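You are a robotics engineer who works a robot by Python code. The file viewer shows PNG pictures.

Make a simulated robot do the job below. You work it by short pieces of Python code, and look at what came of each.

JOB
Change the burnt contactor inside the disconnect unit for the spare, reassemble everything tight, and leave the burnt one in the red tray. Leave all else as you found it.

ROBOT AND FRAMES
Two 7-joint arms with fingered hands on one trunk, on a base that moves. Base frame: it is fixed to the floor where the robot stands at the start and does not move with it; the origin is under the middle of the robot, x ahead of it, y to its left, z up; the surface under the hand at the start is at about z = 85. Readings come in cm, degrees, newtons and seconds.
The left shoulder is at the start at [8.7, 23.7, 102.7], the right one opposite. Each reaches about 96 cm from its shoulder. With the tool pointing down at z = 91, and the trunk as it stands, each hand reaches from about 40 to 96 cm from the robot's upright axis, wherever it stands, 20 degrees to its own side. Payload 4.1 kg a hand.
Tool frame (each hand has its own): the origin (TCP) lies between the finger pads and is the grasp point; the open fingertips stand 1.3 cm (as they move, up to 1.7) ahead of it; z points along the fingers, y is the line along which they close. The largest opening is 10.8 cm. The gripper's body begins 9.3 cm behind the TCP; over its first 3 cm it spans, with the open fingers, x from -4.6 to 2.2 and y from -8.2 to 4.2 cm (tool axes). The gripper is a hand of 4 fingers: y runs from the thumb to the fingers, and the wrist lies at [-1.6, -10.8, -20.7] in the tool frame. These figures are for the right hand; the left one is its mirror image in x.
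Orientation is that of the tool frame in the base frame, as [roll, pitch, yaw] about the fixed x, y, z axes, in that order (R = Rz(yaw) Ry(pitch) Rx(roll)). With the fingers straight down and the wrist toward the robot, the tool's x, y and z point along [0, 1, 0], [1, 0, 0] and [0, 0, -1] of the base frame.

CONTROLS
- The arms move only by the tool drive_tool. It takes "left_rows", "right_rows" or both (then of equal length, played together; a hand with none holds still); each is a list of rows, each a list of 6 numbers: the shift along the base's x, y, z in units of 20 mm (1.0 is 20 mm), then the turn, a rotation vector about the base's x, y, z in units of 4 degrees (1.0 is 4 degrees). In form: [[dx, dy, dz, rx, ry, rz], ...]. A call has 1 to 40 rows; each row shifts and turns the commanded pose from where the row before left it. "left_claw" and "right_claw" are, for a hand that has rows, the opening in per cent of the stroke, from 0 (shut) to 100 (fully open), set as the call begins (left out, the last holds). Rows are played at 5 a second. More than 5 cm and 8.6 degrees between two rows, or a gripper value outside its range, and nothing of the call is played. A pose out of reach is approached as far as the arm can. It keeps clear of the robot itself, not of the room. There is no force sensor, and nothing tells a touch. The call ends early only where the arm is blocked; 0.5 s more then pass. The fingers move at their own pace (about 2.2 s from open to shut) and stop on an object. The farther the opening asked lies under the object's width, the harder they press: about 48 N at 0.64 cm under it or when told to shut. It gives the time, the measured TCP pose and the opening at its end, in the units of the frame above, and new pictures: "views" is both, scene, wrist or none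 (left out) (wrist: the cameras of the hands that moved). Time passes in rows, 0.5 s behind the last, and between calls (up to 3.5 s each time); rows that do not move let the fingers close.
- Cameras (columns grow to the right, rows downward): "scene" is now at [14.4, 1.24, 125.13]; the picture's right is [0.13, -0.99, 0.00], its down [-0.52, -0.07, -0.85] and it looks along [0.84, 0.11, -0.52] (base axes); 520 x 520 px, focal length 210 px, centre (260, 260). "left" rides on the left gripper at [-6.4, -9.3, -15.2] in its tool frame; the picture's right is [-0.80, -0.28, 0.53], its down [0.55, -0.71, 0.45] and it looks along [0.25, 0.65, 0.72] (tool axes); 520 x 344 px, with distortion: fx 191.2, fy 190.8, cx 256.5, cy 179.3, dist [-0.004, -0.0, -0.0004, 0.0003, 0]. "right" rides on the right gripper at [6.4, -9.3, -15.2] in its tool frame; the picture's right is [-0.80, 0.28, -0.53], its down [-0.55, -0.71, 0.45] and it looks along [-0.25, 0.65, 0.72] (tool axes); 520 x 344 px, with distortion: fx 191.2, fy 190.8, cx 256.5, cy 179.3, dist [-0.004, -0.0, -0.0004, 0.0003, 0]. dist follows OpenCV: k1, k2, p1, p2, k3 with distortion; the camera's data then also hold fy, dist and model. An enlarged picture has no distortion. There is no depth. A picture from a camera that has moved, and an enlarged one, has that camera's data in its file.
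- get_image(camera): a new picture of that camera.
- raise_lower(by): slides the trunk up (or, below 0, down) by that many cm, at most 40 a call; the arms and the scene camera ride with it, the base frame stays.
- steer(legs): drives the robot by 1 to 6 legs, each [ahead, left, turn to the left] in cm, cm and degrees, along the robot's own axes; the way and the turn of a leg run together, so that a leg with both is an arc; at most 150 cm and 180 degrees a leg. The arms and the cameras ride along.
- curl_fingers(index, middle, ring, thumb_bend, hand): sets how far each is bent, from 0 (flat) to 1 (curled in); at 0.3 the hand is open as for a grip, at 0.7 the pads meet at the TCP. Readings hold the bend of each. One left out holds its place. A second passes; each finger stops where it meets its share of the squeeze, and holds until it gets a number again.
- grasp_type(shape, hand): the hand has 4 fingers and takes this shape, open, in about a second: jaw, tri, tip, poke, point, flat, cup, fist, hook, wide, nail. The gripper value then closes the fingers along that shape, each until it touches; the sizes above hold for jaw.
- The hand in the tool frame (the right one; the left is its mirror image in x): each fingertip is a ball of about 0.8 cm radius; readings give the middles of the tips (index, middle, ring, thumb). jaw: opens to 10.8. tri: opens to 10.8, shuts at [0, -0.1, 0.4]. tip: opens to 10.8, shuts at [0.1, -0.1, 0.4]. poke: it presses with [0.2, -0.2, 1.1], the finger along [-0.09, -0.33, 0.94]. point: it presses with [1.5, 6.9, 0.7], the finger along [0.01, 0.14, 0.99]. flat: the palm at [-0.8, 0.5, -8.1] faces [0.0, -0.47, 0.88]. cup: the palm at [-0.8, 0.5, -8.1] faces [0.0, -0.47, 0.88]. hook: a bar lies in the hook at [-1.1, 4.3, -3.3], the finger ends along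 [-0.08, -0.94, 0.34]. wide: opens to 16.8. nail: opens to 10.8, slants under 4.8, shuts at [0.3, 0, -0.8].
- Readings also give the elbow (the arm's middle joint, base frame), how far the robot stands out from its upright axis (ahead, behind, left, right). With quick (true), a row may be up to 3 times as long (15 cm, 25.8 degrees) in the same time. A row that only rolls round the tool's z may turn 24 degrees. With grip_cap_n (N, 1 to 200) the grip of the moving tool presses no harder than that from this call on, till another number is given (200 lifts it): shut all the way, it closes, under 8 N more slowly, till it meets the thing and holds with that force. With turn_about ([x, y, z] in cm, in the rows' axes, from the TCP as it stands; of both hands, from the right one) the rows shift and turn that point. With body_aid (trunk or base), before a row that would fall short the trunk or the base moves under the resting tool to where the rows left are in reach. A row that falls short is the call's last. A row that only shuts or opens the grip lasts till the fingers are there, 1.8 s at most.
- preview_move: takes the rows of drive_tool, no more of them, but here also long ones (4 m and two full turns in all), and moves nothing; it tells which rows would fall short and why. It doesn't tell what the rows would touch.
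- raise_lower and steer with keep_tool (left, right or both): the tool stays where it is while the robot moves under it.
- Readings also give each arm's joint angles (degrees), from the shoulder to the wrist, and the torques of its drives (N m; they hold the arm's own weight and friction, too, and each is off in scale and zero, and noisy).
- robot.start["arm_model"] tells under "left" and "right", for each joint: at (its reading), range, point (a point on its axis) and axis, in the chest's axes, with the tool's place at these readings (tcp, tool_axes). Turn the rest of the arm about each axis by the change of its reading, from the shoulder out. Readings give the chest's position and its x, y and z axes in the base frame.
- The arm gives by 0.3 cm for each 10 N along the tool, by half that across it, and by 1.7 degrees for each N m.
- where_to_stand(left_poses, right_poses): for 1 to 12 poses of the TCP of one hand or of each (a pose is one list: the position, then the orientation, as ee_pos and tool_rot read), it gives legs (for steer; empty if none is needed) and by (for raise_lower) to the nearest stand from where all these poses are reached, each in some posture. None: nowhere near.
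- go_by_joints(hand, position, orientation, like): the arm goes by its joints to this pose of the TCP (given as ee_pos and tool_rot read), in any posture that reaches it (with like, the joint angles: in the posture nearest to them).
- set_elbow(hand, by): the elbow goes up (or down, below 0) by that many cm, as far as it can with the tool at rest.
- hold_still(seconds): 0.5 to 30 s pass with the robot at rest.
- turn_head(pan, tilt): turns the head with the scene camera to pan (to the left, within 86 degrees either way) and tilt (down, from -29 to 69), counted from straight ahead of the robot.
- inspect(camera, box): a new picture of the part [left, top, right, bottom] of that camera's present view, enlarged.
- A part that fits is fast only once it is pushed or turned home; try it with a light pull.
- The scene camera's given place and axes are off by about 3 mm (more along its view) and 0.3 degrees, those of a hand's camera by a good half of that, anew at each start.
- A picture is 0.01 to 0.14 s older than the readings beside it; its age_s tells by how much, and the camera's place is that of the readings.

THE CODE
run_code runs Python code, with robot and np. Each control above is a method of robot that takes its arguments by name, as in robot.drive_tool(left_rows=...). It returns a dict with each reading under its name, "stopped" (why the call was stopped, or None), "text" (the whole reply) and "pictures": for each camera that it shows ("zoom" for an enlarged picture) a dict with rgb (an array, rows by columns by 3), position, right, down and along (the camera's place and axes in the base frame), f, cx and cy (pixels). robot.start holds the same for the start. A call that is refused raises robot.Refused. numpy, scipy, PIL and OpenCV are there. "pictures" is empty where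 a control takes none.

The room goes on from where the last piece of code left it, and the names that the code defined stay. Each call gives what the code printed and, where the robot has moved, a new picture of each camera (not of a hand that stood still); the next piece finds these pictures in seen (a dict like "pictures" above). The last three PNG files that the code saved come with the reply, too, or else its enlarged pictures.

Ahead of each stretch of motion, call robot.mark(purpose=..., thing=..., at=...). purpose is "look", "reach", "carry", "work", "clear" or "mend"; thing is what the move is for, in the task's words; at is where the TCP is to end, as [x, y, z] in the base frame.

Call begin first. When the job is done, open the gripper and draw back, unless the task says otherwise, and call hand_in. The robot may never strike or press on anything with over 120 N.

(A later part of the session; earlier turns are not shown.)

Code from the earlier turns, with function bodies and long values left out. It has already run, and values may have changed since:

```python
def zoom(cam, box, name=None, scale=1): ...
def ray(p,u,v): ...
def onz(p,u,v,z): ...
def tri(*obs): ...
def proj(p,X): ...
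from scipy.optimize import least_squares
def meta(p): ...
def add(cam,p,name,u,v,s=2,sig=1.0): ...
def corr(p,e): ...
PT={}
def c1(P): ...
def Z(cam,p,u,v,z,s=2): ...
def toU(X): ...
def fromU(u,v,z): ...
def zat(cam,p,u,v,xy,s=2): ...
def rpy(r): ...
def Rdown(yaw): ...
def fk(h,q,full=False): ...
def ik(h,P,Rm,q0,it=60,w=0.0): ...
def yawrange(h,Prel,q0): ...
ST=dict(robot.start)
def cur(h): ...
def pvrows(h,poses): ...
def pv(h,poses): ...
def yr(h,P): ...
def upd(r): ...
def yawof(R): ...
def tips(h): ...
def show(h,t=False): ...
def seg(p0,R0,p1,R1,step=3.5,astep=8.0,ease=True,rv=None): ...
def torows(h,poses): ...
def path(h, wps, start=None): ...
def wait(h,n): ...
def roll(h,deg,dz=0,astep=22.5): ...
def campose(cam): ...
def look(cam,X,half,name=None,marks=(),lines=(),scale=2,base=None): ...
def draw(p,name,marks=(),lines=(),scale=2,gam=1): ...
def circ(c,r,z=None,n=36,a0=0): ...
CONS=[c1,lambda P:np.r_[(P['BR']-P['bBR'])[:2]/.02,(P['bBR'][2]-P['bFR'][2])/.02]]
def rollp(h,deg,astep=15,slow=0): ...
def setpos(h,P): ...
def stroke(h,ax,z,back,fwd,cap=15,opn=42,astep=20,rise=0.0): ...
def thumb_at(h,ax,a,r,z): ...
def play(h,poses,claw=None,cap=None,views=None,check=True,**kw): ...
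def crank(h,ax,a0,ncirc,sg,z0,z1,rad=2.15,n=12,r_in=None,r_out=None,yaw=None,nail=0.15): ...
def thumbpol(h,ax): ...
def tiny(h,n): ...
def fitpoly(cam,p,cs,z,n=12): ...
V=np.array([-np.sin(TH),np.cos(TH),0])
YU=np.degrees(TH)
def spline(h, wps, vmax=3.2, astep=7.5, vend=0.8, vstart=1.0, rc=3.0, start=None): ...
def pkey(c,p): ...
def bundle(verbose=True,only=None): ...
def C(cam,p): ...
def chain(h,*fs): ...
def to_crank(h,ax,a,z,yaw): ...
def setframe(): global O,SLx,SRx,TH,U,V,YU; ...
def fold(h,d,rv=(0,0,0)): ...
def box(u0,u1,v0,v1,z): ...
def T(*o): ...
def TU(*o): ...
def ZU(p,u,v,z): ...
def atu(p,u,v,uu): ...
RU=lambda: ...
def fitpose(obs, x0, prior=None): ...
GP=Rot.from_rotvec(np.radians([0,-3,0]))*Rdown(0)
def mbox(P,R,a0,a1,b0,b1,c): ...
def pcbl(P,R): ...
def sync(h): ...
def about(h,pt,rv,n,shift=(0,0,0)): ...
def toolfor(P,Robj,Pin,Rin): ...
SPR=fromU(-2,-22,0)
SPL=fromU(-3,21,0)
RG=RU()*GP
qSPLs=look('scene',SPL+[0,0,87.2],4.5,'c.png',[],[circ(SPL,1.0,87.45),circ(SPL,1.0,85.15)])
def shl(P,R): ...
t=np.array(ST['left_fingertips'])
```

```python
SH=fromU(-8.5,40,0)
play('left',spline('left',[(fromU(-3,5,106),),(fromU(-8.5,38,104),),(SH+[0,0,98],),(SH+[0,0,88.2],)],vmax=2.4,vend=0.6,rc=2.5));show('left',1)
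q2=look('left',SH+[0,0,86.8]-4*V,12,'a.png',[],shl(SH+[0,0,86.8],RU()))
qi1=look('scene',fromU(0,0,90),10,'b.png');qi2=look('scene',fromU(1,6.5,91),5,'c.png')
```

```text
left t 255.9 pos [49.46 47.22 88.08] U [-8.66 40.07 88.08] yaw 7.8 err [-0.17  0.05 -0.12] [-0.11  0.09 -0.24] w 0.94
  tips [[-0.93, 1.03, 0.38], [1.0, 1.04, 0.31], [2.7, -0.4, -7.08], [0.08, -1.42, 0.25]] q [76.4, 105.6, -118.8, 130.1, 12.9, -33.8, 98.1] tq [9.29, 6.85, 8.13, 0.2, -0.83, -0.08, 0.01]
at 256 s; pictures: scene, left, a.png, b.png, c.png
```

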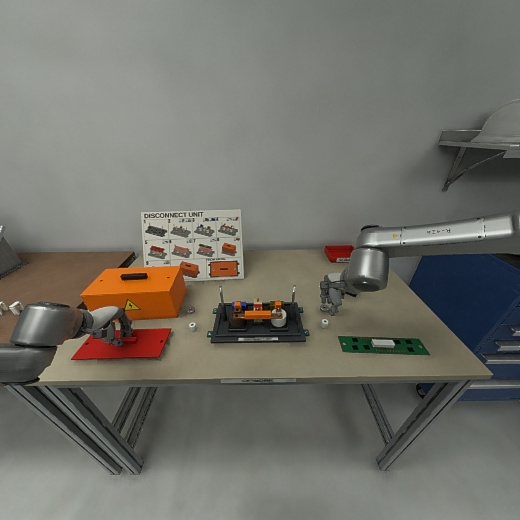

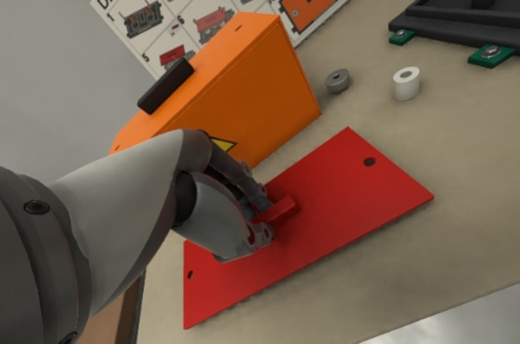

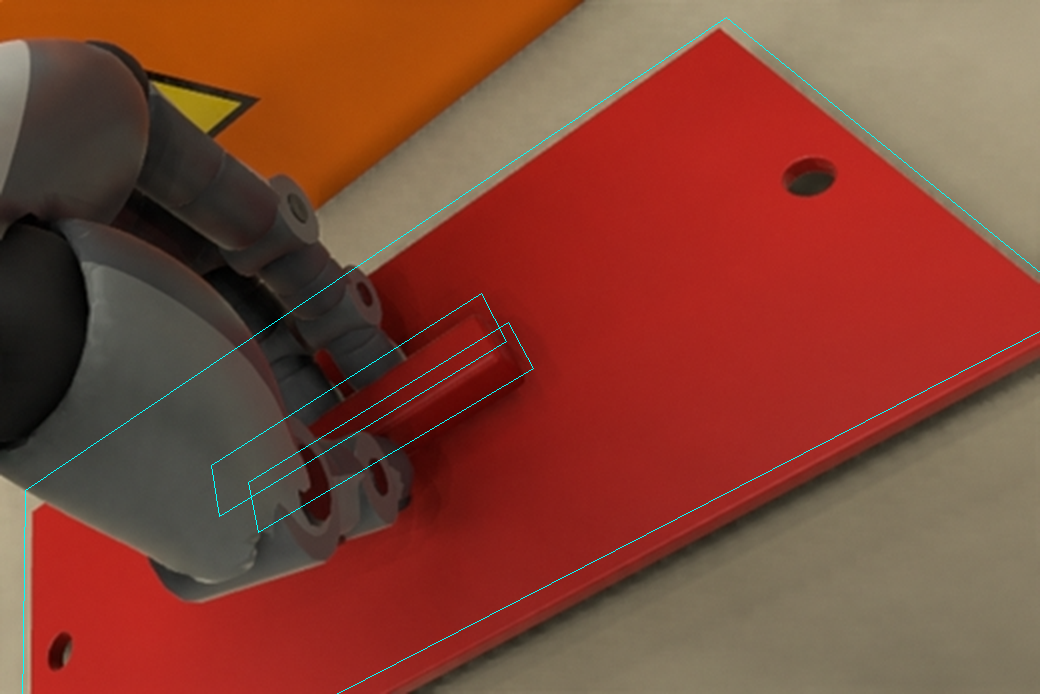

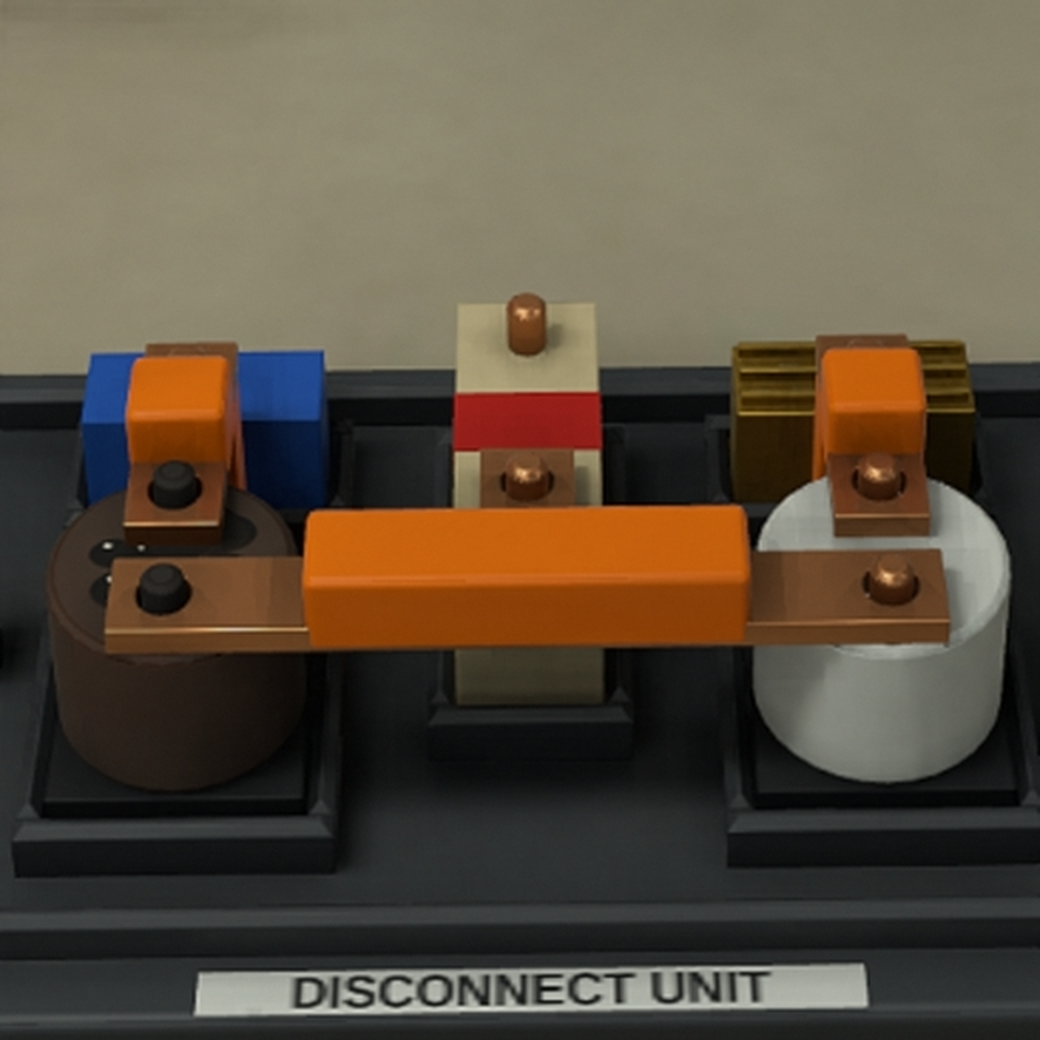

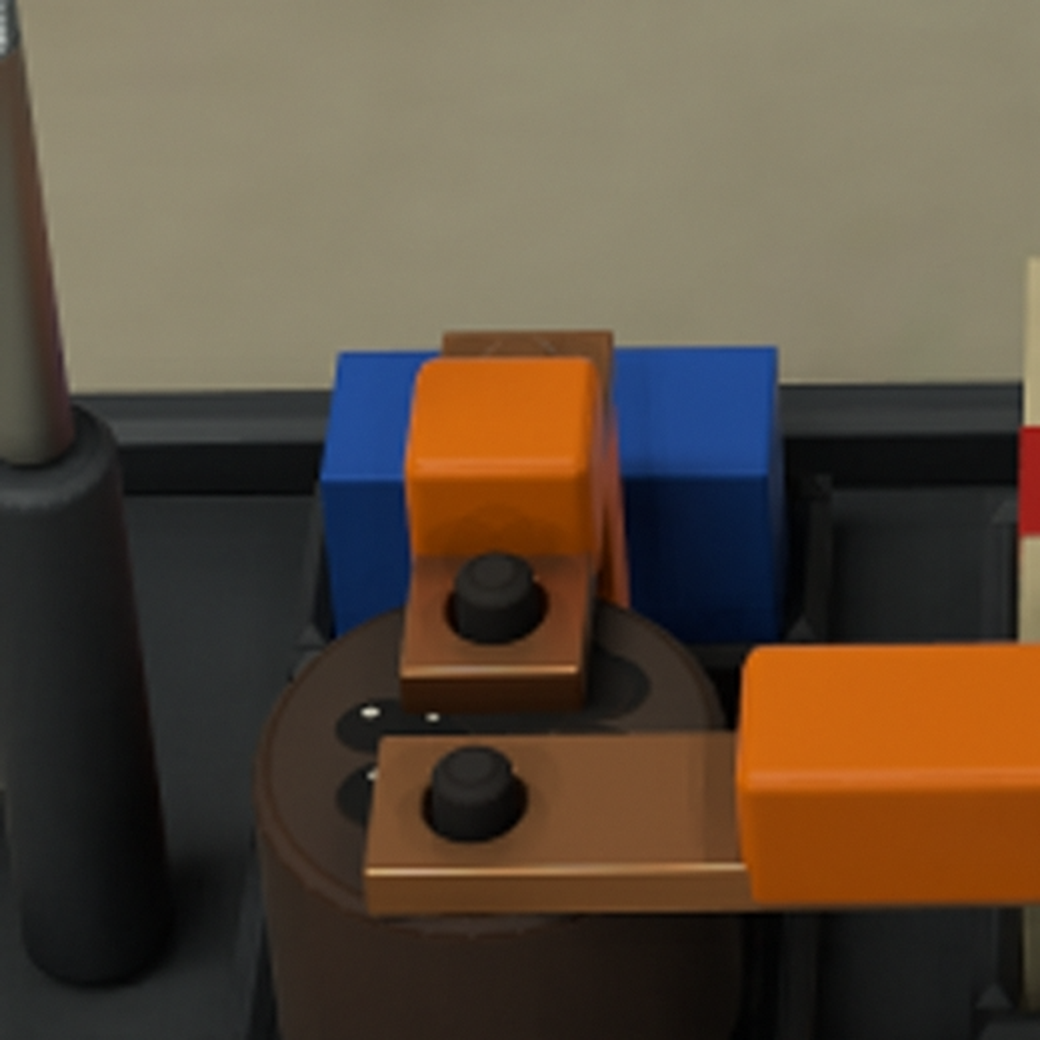

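```python
play('left',path('left',[(SH+[0,0,87.0],None,0.4)]));show('left')
robot.mark(purpose='clear',thing='red shield',at=list(fromU(-2,21,103)))
play('left',wait('left',2),claw=31);show('left')
play('left',spline('left',[(SH+[0,0,95],),(fromU(-2,21,103),YU)],rc=3));show('left')
qi3=look('left',fromU(0,6.5,90.5),7,'a.png');qi4=look('right',fromU(0,-3,90.5),10,'b.png');qSH=look('scene',SH+[0,0,85.6],16,'c.png')
```

```text
left t 257.4 pos [49.45 47.29 87.11] U [-8.66 40.14 87.11] yaw 7.9 err [-0.18  0.12  0.11] [-0.1  -0.01 -0.14] w 1.02
left t 259.0 pos [49.4  47.41 87.01] U [-8.69 40.27 87.01] yaw 8.0 err [-0.23  0.24  0.01] [-0.01  0.1  -0.04] w 3.4
left t 262.0 pos [ 58.55  29.37 103.02] U [ -2.16  21.13 103.02] yaw 7.9 err [-0.17  0.1   0.02] [-0.27 -0.24 -0.13] w 3.42
at 262 s; pictures: scene, left, a.png, b.png, c.png
```

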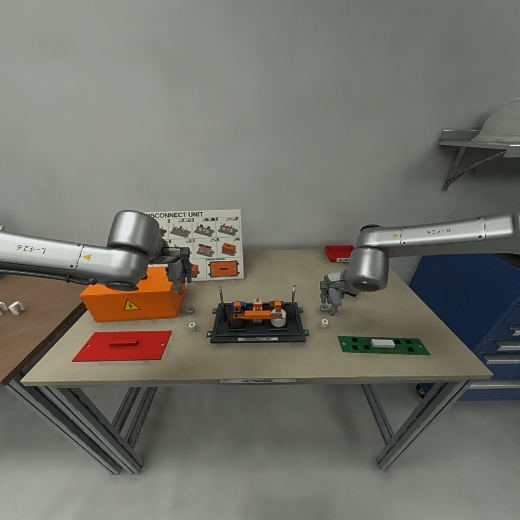

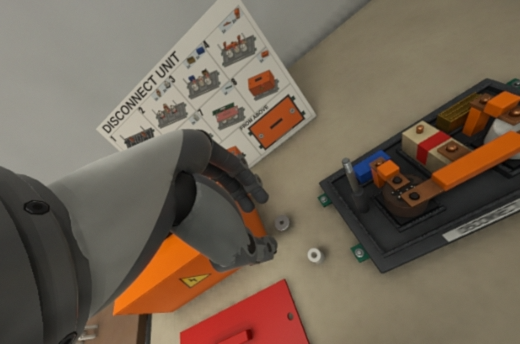

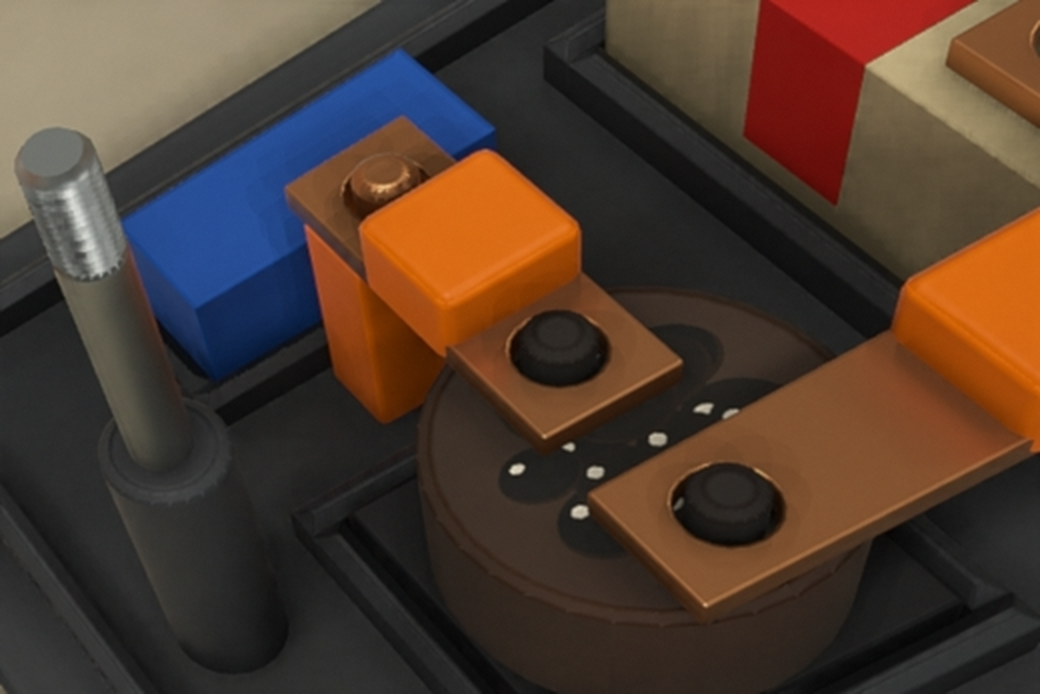

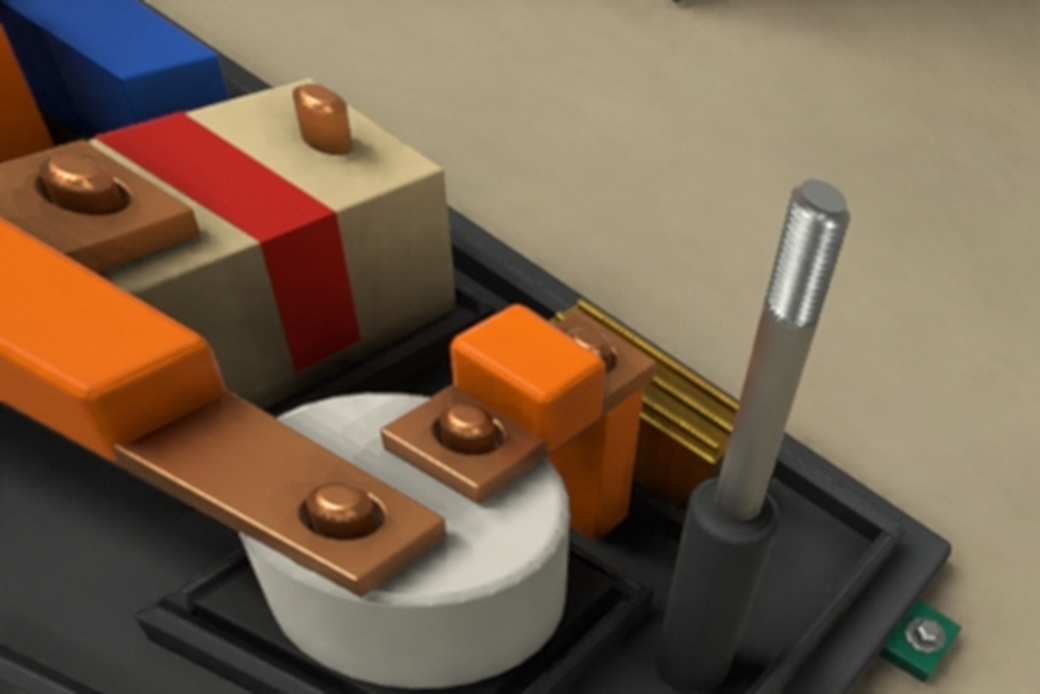

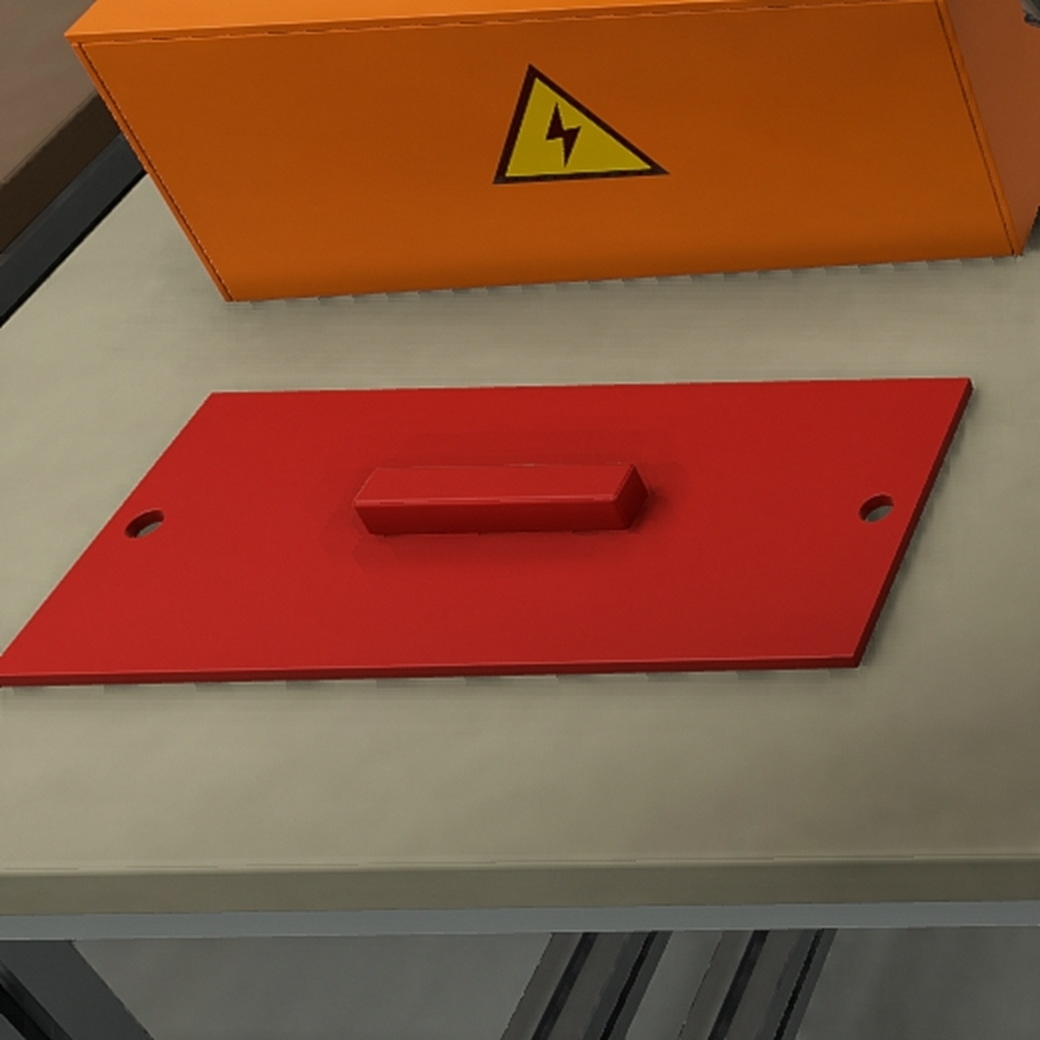

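```python
for n,u,v in [('SL',56,153),('pLF',726,487),('pLB',558,332),('pLP',381,173),('busFL',705,607),('busBL',589,495),('lkFL',545,443),('lkFR',682,363),('lkBL',285,187),('lkBR',402,117)]: add('left',qi3,n,u,v,sig=1.5)
for n,u,v in [('pLF',472,768),('pLB',494,572),('busFL',366,872),('busBL',380,737),('lkFL',401,673),('lkFR',582,670),('lkBL',444,333),('lkBR',612,331)]: add('scene',qi2,n,u,v,sig=1.5)
for n,u,v in [('pRF',892,571),('pRB',880,467),('pFF',528,467),('pFB',526,304),('busFR',949,622),('busBR',941,549)]: add('scene',qi1,n,u,v,sig=1.5)
for n,u,v in [('SR',822,196),('pRF',338,496),('pRB',465,416),('pFF',70,171),('pFB',318,97),('busFR',364,573),('busBR',445,518)]: add('right',qi4,n,u,v,sig=2)
PT['pLP']=fromU(2.5,6.7,91.6);PT['SPL']=SPL+[0,0,87.45]
CONS.append(lambda P:np.r_[[(P[a][2]-P['busFL'][2])/.02 for a in ['busBL','busFR','busBR','lkFL','lkFR','lkBL','lkBR']],[(P[a][2]-P['pLF'][2])/.03 for a in ['pLB','pRF','pRB','pFF','pFB']],(P['pLP']-P['pLB'])@V/.03])
bundle();setframe()
```

```text
cost 23.4 dof 114
scene [-0.09 -0.04  0.08  0.11 -0.36  0.25] [0.13 0.15 0.13 0.12 0.11 0.07]
right [ 0.08 -0.04  0.06  0.09  0.22 -0.09] [0.08 0.07 0.11 0.11 0.11 0.11]
left [ 0.06 -0.    0.05  0.08 -0.04 -0.04] [0.08 0.08 0.11 0.12 0.12 0.12]
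BL [69.05 23.2  98.48] U [ 7.38 13.55 98.48] [0.07 0.06 0.12]
BR [72.82 -3.62 98.48] U [  7.37 -13.54  98.48] [0.06 0.05 0.12]
FL [54.4  21.14 98.48] U [-7.41 13.56 98.48] [0.06 0.06 0.12]
FR [58.18 -5.68 98.48] U [ -7.42 -13.52  98.48] [0.06 0.05 0.12]
NL [65.06 33.13 86.8 ] U [ 4.81 23.94 86.8 ] [0.12 0.11 0.21]
NR [ 71.79 -13.95  86.8 ] U [  4.9  -23.62  86.8 ] [0.11 0.08 0.21]
SL [ 62.08  19.85 100.54] U [  0.01  11.2  100.54] [0.05 0.05 0.12]
SPL [57.88 29.34 87.38] U [-2.82 21.18 87.38] [0.27 0.2  0.35]
SPR [ 64.55 -13.17  87.38] U [ -2.16 -21.84  87.38] [0.26 0.11 0.35]
SR [ 65.19  -2.29 100.54] U [ -0.01 -11.15 100.54] [0.05 0.05 0.12]
bBR [72.83 -3.62 86.39] U [  7.37 -13.54  86.39] [0.06 0.05 0.14]
bFL [54.4  21.14 86.38] U [-7.42 13.56 86.38] [0.06 0.06 0.14]
bFR [58.18 -5.68 86.38] U [ -7.42 -13.53  86.38] [0.06 0.05 0.14]
busBL [60.03 15.94 91.77] U [-2.57  7.62 91.77] [0.07 0.06 0.14]
busBR [62.13  0.92 91.77] U [-2.59 -7.54 91.77] [0.09 0.07 0.14]
busFL [58.32 15.67 91.77] U [-4.3   7.59 91.77] [0.07 0.06 0.14]
busFR [60.48  0.71 91.77] U [-4.25 -7.53 91.77] [0.08 0.07 0.14]
lkBL [65.72 16.63 91.77] U [ 3.16  7.51 91.77] [0.09 0.06 0.14]
lkBR [65.97 14.9  91.77] U [ 3.17  5.76 91.77] [0.09 0.06 0.14]
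lkFL [60.87 15.95 91.77] U [-1.73  7.51 91.77] [0.08 0.06 0.14]
lkFR [61.16 14.2  91.77] U [-1.69  5.74 91.77] [0.08 0.06 0.14]
pFB [67.23  9.3  92.23] U [ 3.63  0.04 92.23] [0.1  0.08 0.14]
pFF [62.8   8.66 92.23] U [-0.84  0.03 92.23] [0.09 0.07 0.14]
pLB [61.92 15.2  92.23] U [-0.8   6.62 92.23] [0.08 0.06 0.14]
pLF [59.35 14.84 92.23] U [-3.39  6.63 92.23] [0.07 0.06 0.14]
pLP [65.07 15.65 92.16] U [ 2.38  6.62 92.16] [0.13 0.06 0.23]
pRB [63.65  2.15 92.23] U [-0.91 -6.54 92.23] [0.09 0.07 0.14]
pRF [61.09  1.79 92.23] U [-3.49 -6.54 92.23] [0.08 0.07 0.14]
scBL [66.38 24.77 86.06] U [ 4.96 15.48 86.06] [0.09 0.08 0.15]
scBR [70.72 -5.71 86.05] U [  4.99 -15.31  86.05] [0.07 0.06 0.14]
scFL [56.55 23.32 86.06] U [-4.98 15.42 86.06] [0.08 0.07 0.14]
scFR [60.86 -7.1  86.06] U [ -4.97 -15.31  86.06] [0.07 0.06 0.14]
frame [ 63.63   8.78 100.54] 7.992990433663262
at 262 s; pictures: none, as the robot has not moved
```

```python
print('sleeve',TU((qi1,750,575),(qi4,88,397)),TU((qi1,745,507),(qi4,210,343)),TU((qi1,308,513),(qi3,903,287)))
print('sleeve bottom',atu(qi1,309,647,-4.35),atu(qi1,745,641,-4.35),atu(qi1,304,581,-4.35),'bar bottom',atu(qi2,368,914,-4.28))
print('link block',[TU((qi2,*a),(qi3,*b)) for a,b in [((408,470),(445,304)),((593,468),(580,230)),((420,361),(362,224)),((596,358),(487,149))]])
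print('holes',ZU(qi3,727,503,91.77),np.linalg.norm(ZU(qi2,423,798,91.77)-ZU(qi2,527,798,91.77)),'pin',np.linalg.norm(ZU(qi2,431,785,92.0)-ZU(qi2,514,785,92.0)),ZU(qi3,557,347,91.77),ZU(qi3,385,187,91.77))
def fitc(p,pts,z):
    P=np.array([ZU(p,u,v,z) for u,v in pts])[:,:2]
    return least_squares(lambda x:np.linalg.norm(P-x[:2],axis=1)-x[2],[*P.mean(0),2]).x
for z in(91.2,91.3,91.4): print('contactor top',z,fitc(qi1,[(48,568),(75,515),(110,492),(270,510),(298,555),(175,657),(80,625)],z),fitc(qi3,[(418,445),(447,365),(640,286),(760,310),(830,355),(470,545),(560,600),(700,627),(800,600)],z))
print('pocket',[ZU(qi1,u,v,z) for u,v,z in [(15,874,86.38),(335,870,86.38)]],atu(qi1,175,839,-5.2),atu(qi1,175,800,-4.55))
for z in (87.3,87.5): print(z,'foot',ZU(qi1,45,802,z),ZU(qi1,305,798,z),'rim',ZU(qi1,15,840,z),ZU(qi1,335,836,z),ZU(qi3,293,518,z),ZU(qi3,1005,595,z))
SP0=fromU(14,-37,87)
sp1=look('scene',SP0+[0,0,1],5,'a.png');sp2=look('scene',fromU(-2,6.6,88),5,'b.png');draw(sp2,'b.png',gam=0.5);draw(qi3,'c.png',gam=0.55)
```

```text
sleeve (array([-4.36, -3.96, 92.99]), [0.03, 0.03]) (array([-2.6 , -3.95, 92.92]), [0.01, 0.01]) (array([-2.58,  3.97, 92.9 ]), [0.02, 0.02])
sleeve bottom [-4.35  3.94 91.35] [-4.35 -3.89 91.37] [-4.35  3.96 93.01] bar bottom [-4.28  7.6  91.18]
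link block [(array([-0.06,  7.47, 92.92]), [0.01, 0.01]), (array([-0.  ,  5.68, 92.8 ]), [0.04, 0.04]), (array([ 1.43,  7.49, 92.99]), [0.01, 0.01]), (array([ 1.52,  5.73, 92.9 ]), [0.01, 0.01])]
holes [-3.4   6.57 91.77] 1.0054121210714677 pin 0.8003621298592852 [-0.77  6.58 91.77] [ 2.37  6.58 91.77]
contactor top 91.2 [-2.12  6.59  2.26] [-2.19  6.61  2.3 ]
contactor top 91.3 [-2.22  6.58  2.25] [-2.23  6.64  2.29]
contactor top 91.4 [-2.31  6.56  2.25] [-2.26  6.67  2.28]
pocket [array([-5.16,  9.55, 86.38]), array([-5.16,  3.64, 86.38])] [-5.2   6.53 87.33] [-4.55  6.57 87.61]
87.3 foot [-4.29  9.02 87.3 ] [-4.27  4.2  87.3 ] rim [-5.16  9.47 87.3 ] [-5.15  3.6  87.3 ] [ 0.7   9.61 87.3 ] [-4.59  3.74 87.3 ]
87.5 foot [-4.46  8.98 87.5 ] [-4.44  4.18 87.5 ] rim [-5.32  9.43 87.5 ] [-5.32  3.58 87.5 ] [ 0.62  9.64 87.5 ] [-4.64  3.82 87.5 ]
at 262 s; pictures: a.png, b.png, c.png
```

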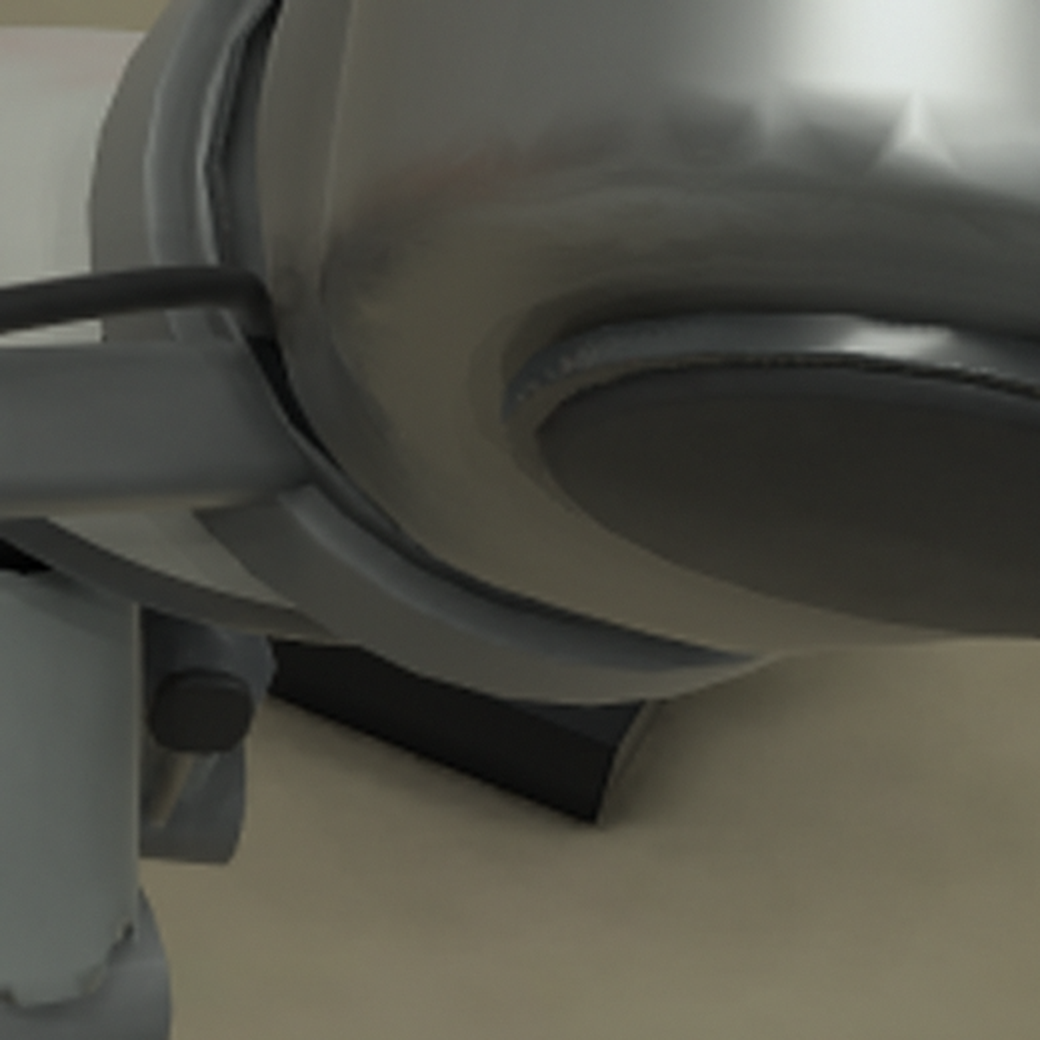

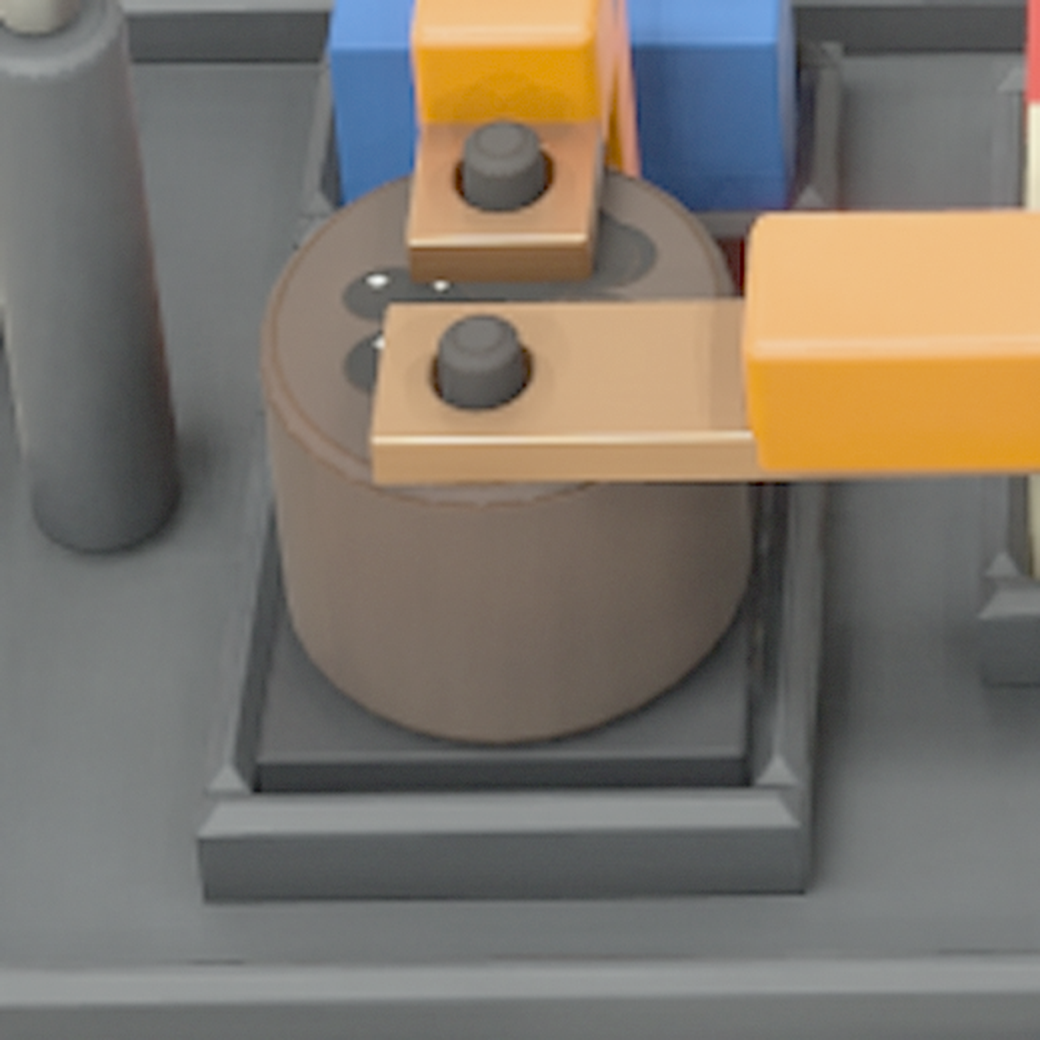

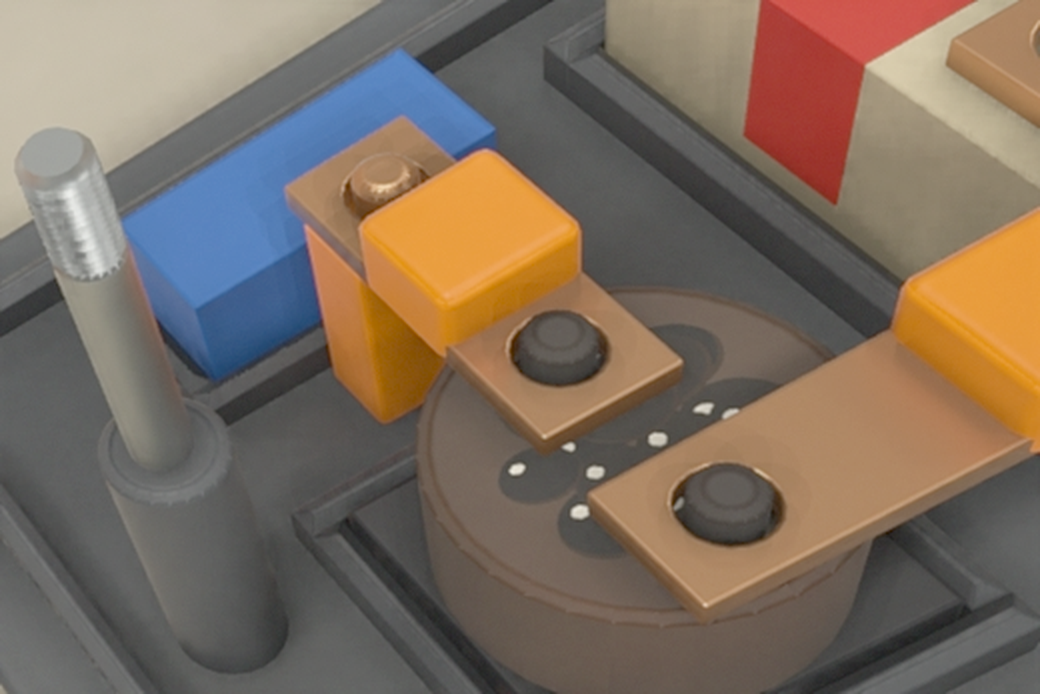

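```python
BM={'FL':(-.87,7.57,0),'BL':(.87,7.57,0),'FR':(-.87,-7.57,0),'BR':(.87,-7.57,0),'hL':(0,6.58,0),'hR':(0,-6.58,0),'hF':(2.59,0,0)}
def busl(P,R): return [mbox(P,R,-.87,.87,-7.57,7.57,0),mbox(P,R,-.9,.9,-3.96,3.96,1.2),mbox(P,R,.9,3.45,-.87,.87,0)]+[[P+R.apply(x) for x in circ(BM[k],.5,n=20)] for k in('hL','hR','hF')]
BUS0=fromU(-3.44,0.04,91.77);RG=RU()*GP
robot.mark(purpose='reach',thing='busbar',at=list(BUS0+[0,0,1.35]))
play('right',spline('right',[(SPR+[0,0,105],),(BUS0*[1,1,0]+[0,0,104.5],RG),(BUS0+[0,0,3.7],)],rc=3),claw=25);show('right',1)
q2=look('right',BUS0+3*V,9,'a.png',[PT[k] for k in('pLF','pLB','pFF','pLP')],busl(BUS0,RU()))
q1=look('scene',BUS0+[0,0,1],10,'b.png',tips('right')[[0,1,3]],busl(BUS0,RU()))
qSP=look('scene',SP0+[0,0,1],5,'c.png')
```

```text
right t 265.8 pos [60.07  8.18 95.54] U [-3.61 -0.1  95.54] yaw 8.0 err [-0.15 -0.16  0.07] [-0.16 -0.32  0.01] w 2.71
  tips [[0.91, 2.13, 0.44], [-0.9, 2.08, 0.35], [-2.69, -0.8, -5.92], [-0.14, -2.15, 0.27]] q [109.6, 28.3, -99.9, 96.0, -114.2, 61.0, -85.4] tq [21.37, 6.72, 9.74, -1.52, -0.12, 0.16, -0.29]
at 266 s; pictures: scene, right, a.png, b.png, c.png
```

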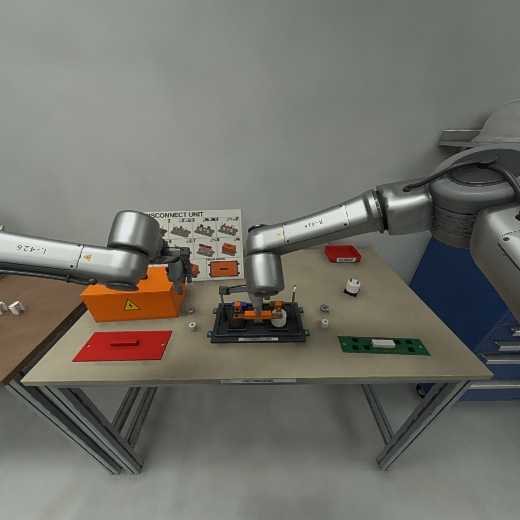

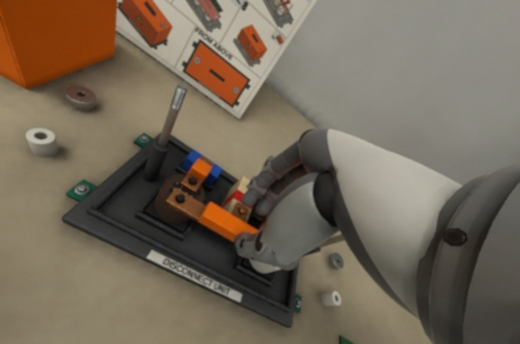

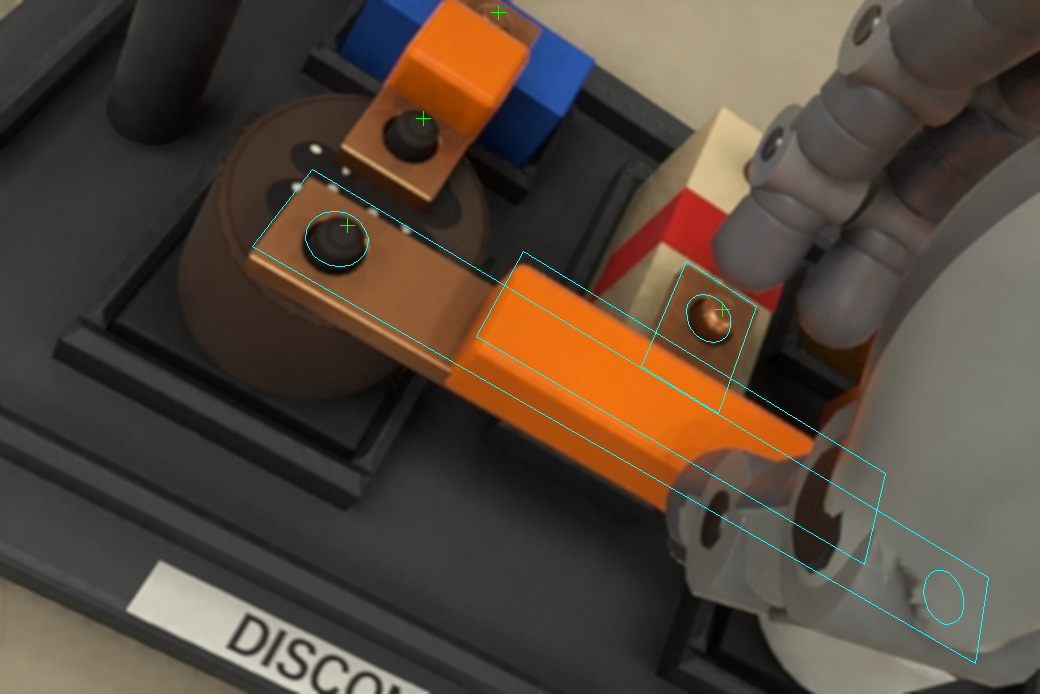

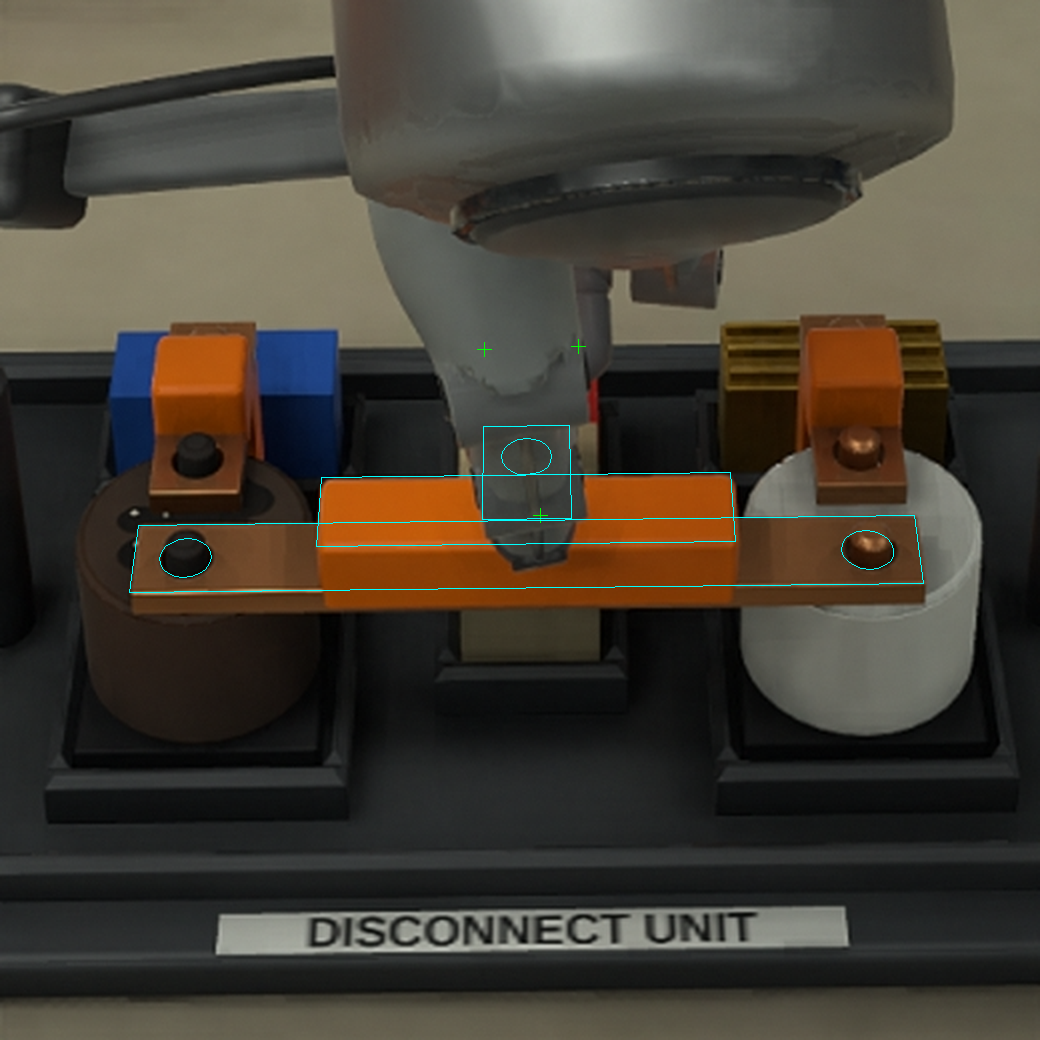

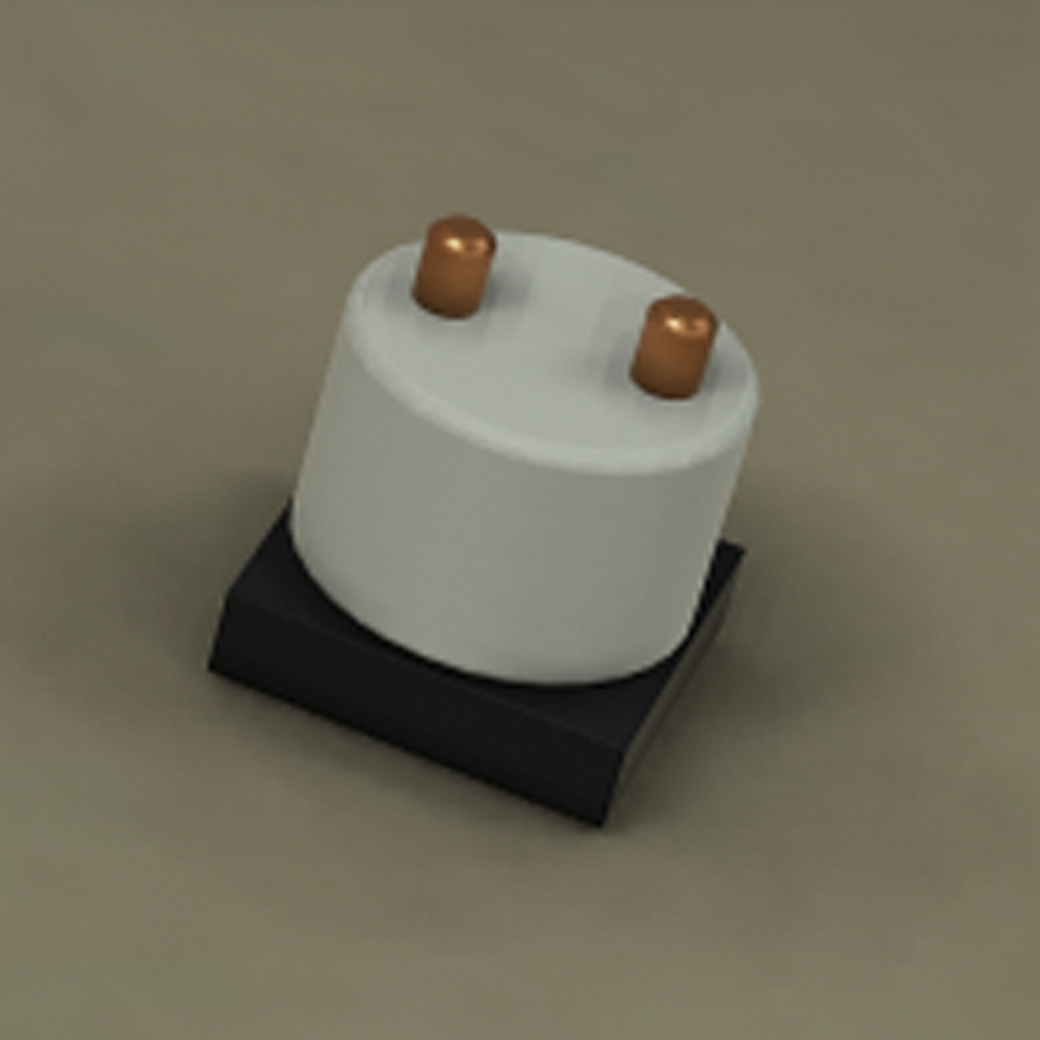

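```python
play('right',spline('right',[(BUS0+[0,0,1.3],)],vend=0.4,vstart=0.7));show('right',1)
play('right',wait('right',4),claw=0,cap=16);show('right',1)
q3=look('left',BUS0+[0,0,1],5,'a.png',tips('right')[[0,1,3]],busl(BUS0,RU()))
q2=look('right',BUS0+1*V+[0,0,1],5,'b.png',[],busl(BUS0,RU()))
```

```text
right t 266.8 pos [60.12  8.21 93.17] U [-3.56 -0.07 93.17] yaw 8.0 err [-0.1  -0.13  0.1 ] [-0.14 -0.42  0.01] w 2.71
  tips [[0.91, 2.13, 0.44], [-0.9, 2.08, 0.35], [-2.69, -0.8, -5.92], [-0.14, -2.15, 0.27]] q [107.6, 27.1, -100.8, 95.7, -116.9, 60.5, -83.5] tq [21.12, 6.69, 8.75, -2.66, 0.08, -0.03, -0.34]
right t 268.5 pos [60.07  8.21 93.12] U [-3.61 -0.07 93.12] yaw 8.0 err [-0.15 -0.13  0.05] [-0.14 -0.42  0.01] w 1.36
  tips [[0.87, 1.4, 0.41], [-0.91, 1.36, 0.39], [-2.66, -0.68, -6.65], [0.05, -1.54, 0.31]] q [107.6, 27.1, -100.9, 95.9, -117.0, 60.5, -83.4] tq [21.92, 8.09, 10.19, -2.01, 0.06, 0.33, -0.25]
at 268 s; pictures: scene, right, a.png, b.png
```

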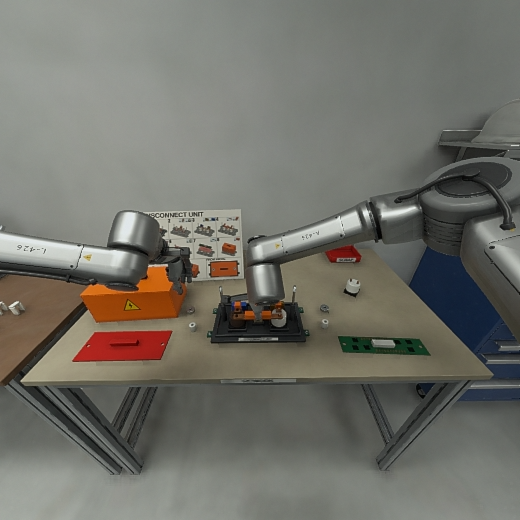

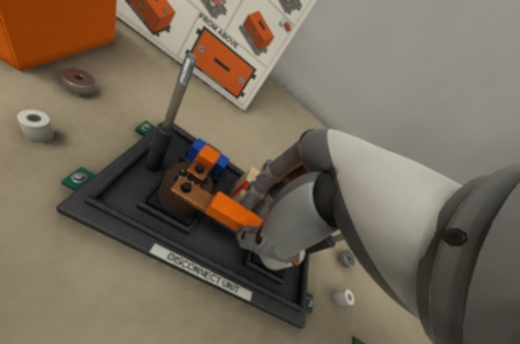

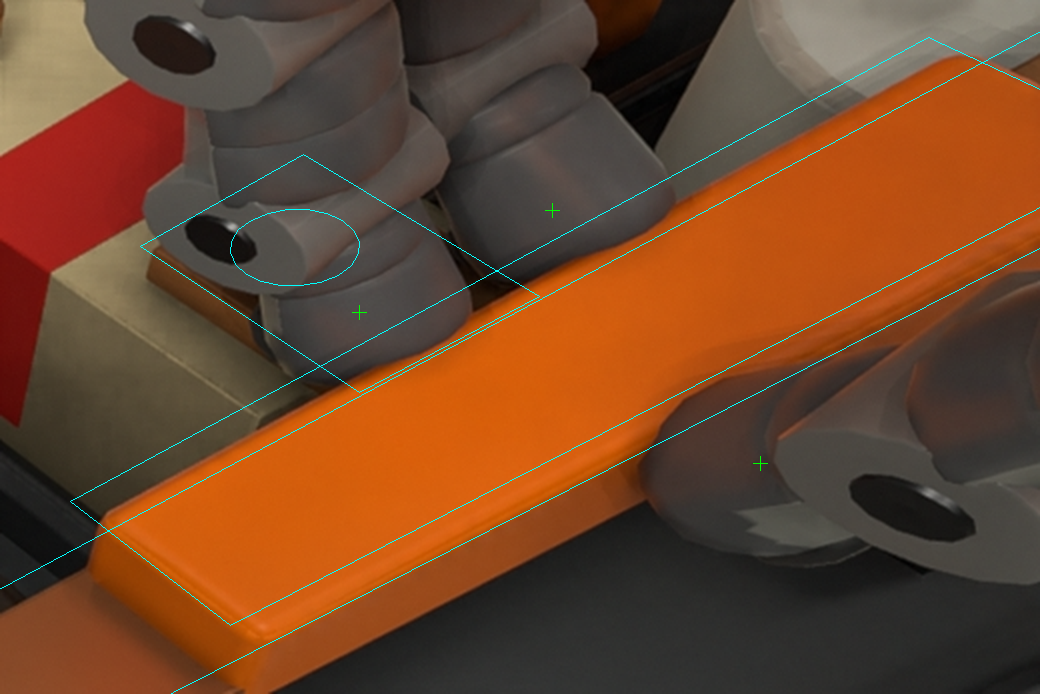

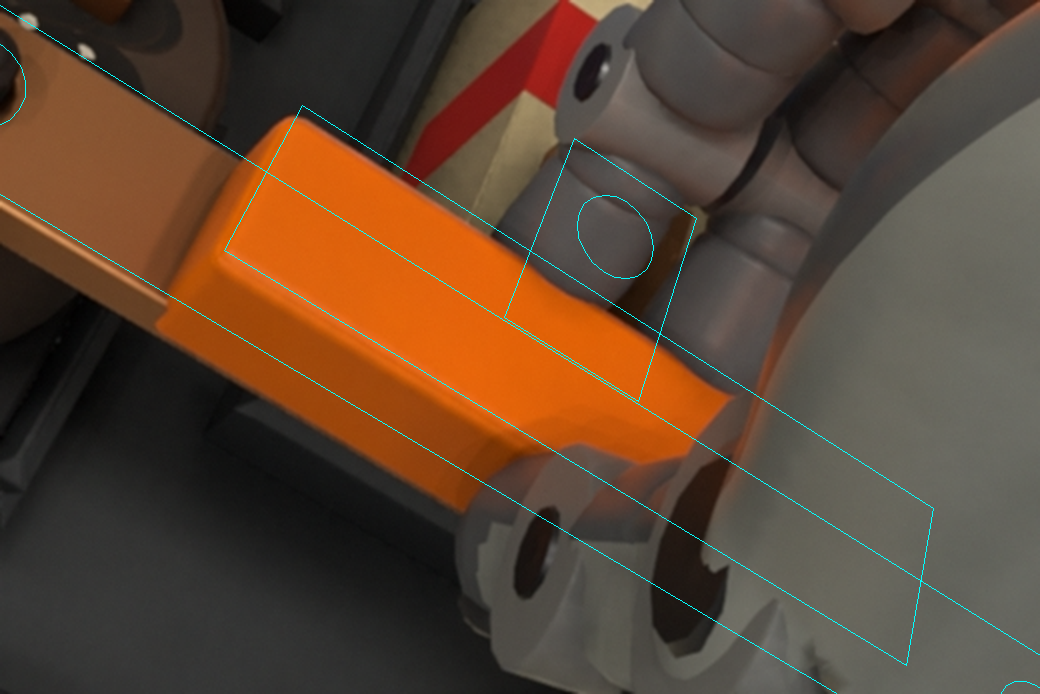

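```python
BUSP=fromU(-1,-37,0)
robot.mark(purpose='carry',thing='busbar',at=list(BUSP+[0,0,87]))
play('right',spline('right',[(BUS0+[0,0,3.4],)],vend=0.5,vstart=0.3,vmax=0.6));show('right',1)
q3=look('left',BUS0+[0,0,2],10,'a.png',[],busl(BUS0+[0,0,2.1],RU()))
q1=look('scene',BUS0+[0,0,1],10,'b.png',[],busl(BUS0+[0,0,2.1],RU()))
```

```text
right t 270.0 pos [60.3  8.3 95.3] U [-3.37 -0.01 95.3 ] yaw 8.0 err [ 0.08 -0.04  0.13] [-0.04 -0.41  0.01] w 1.35
  tips [[0.87, 1.4, 0.41], [-0.91, 1.36, 0.39], [-2.74, -0.34, -7.14], [0.05, -1.54, 0.31]] q [109.2, 28.3, -99.8, 95.7, -114.5, 60.9, -85.6] tq [22.69, 7.29, 10.16, -2.63, -0.08, 0.16, -0.33]
at 270 s; pictures: scene, right, a.png, b.png
```

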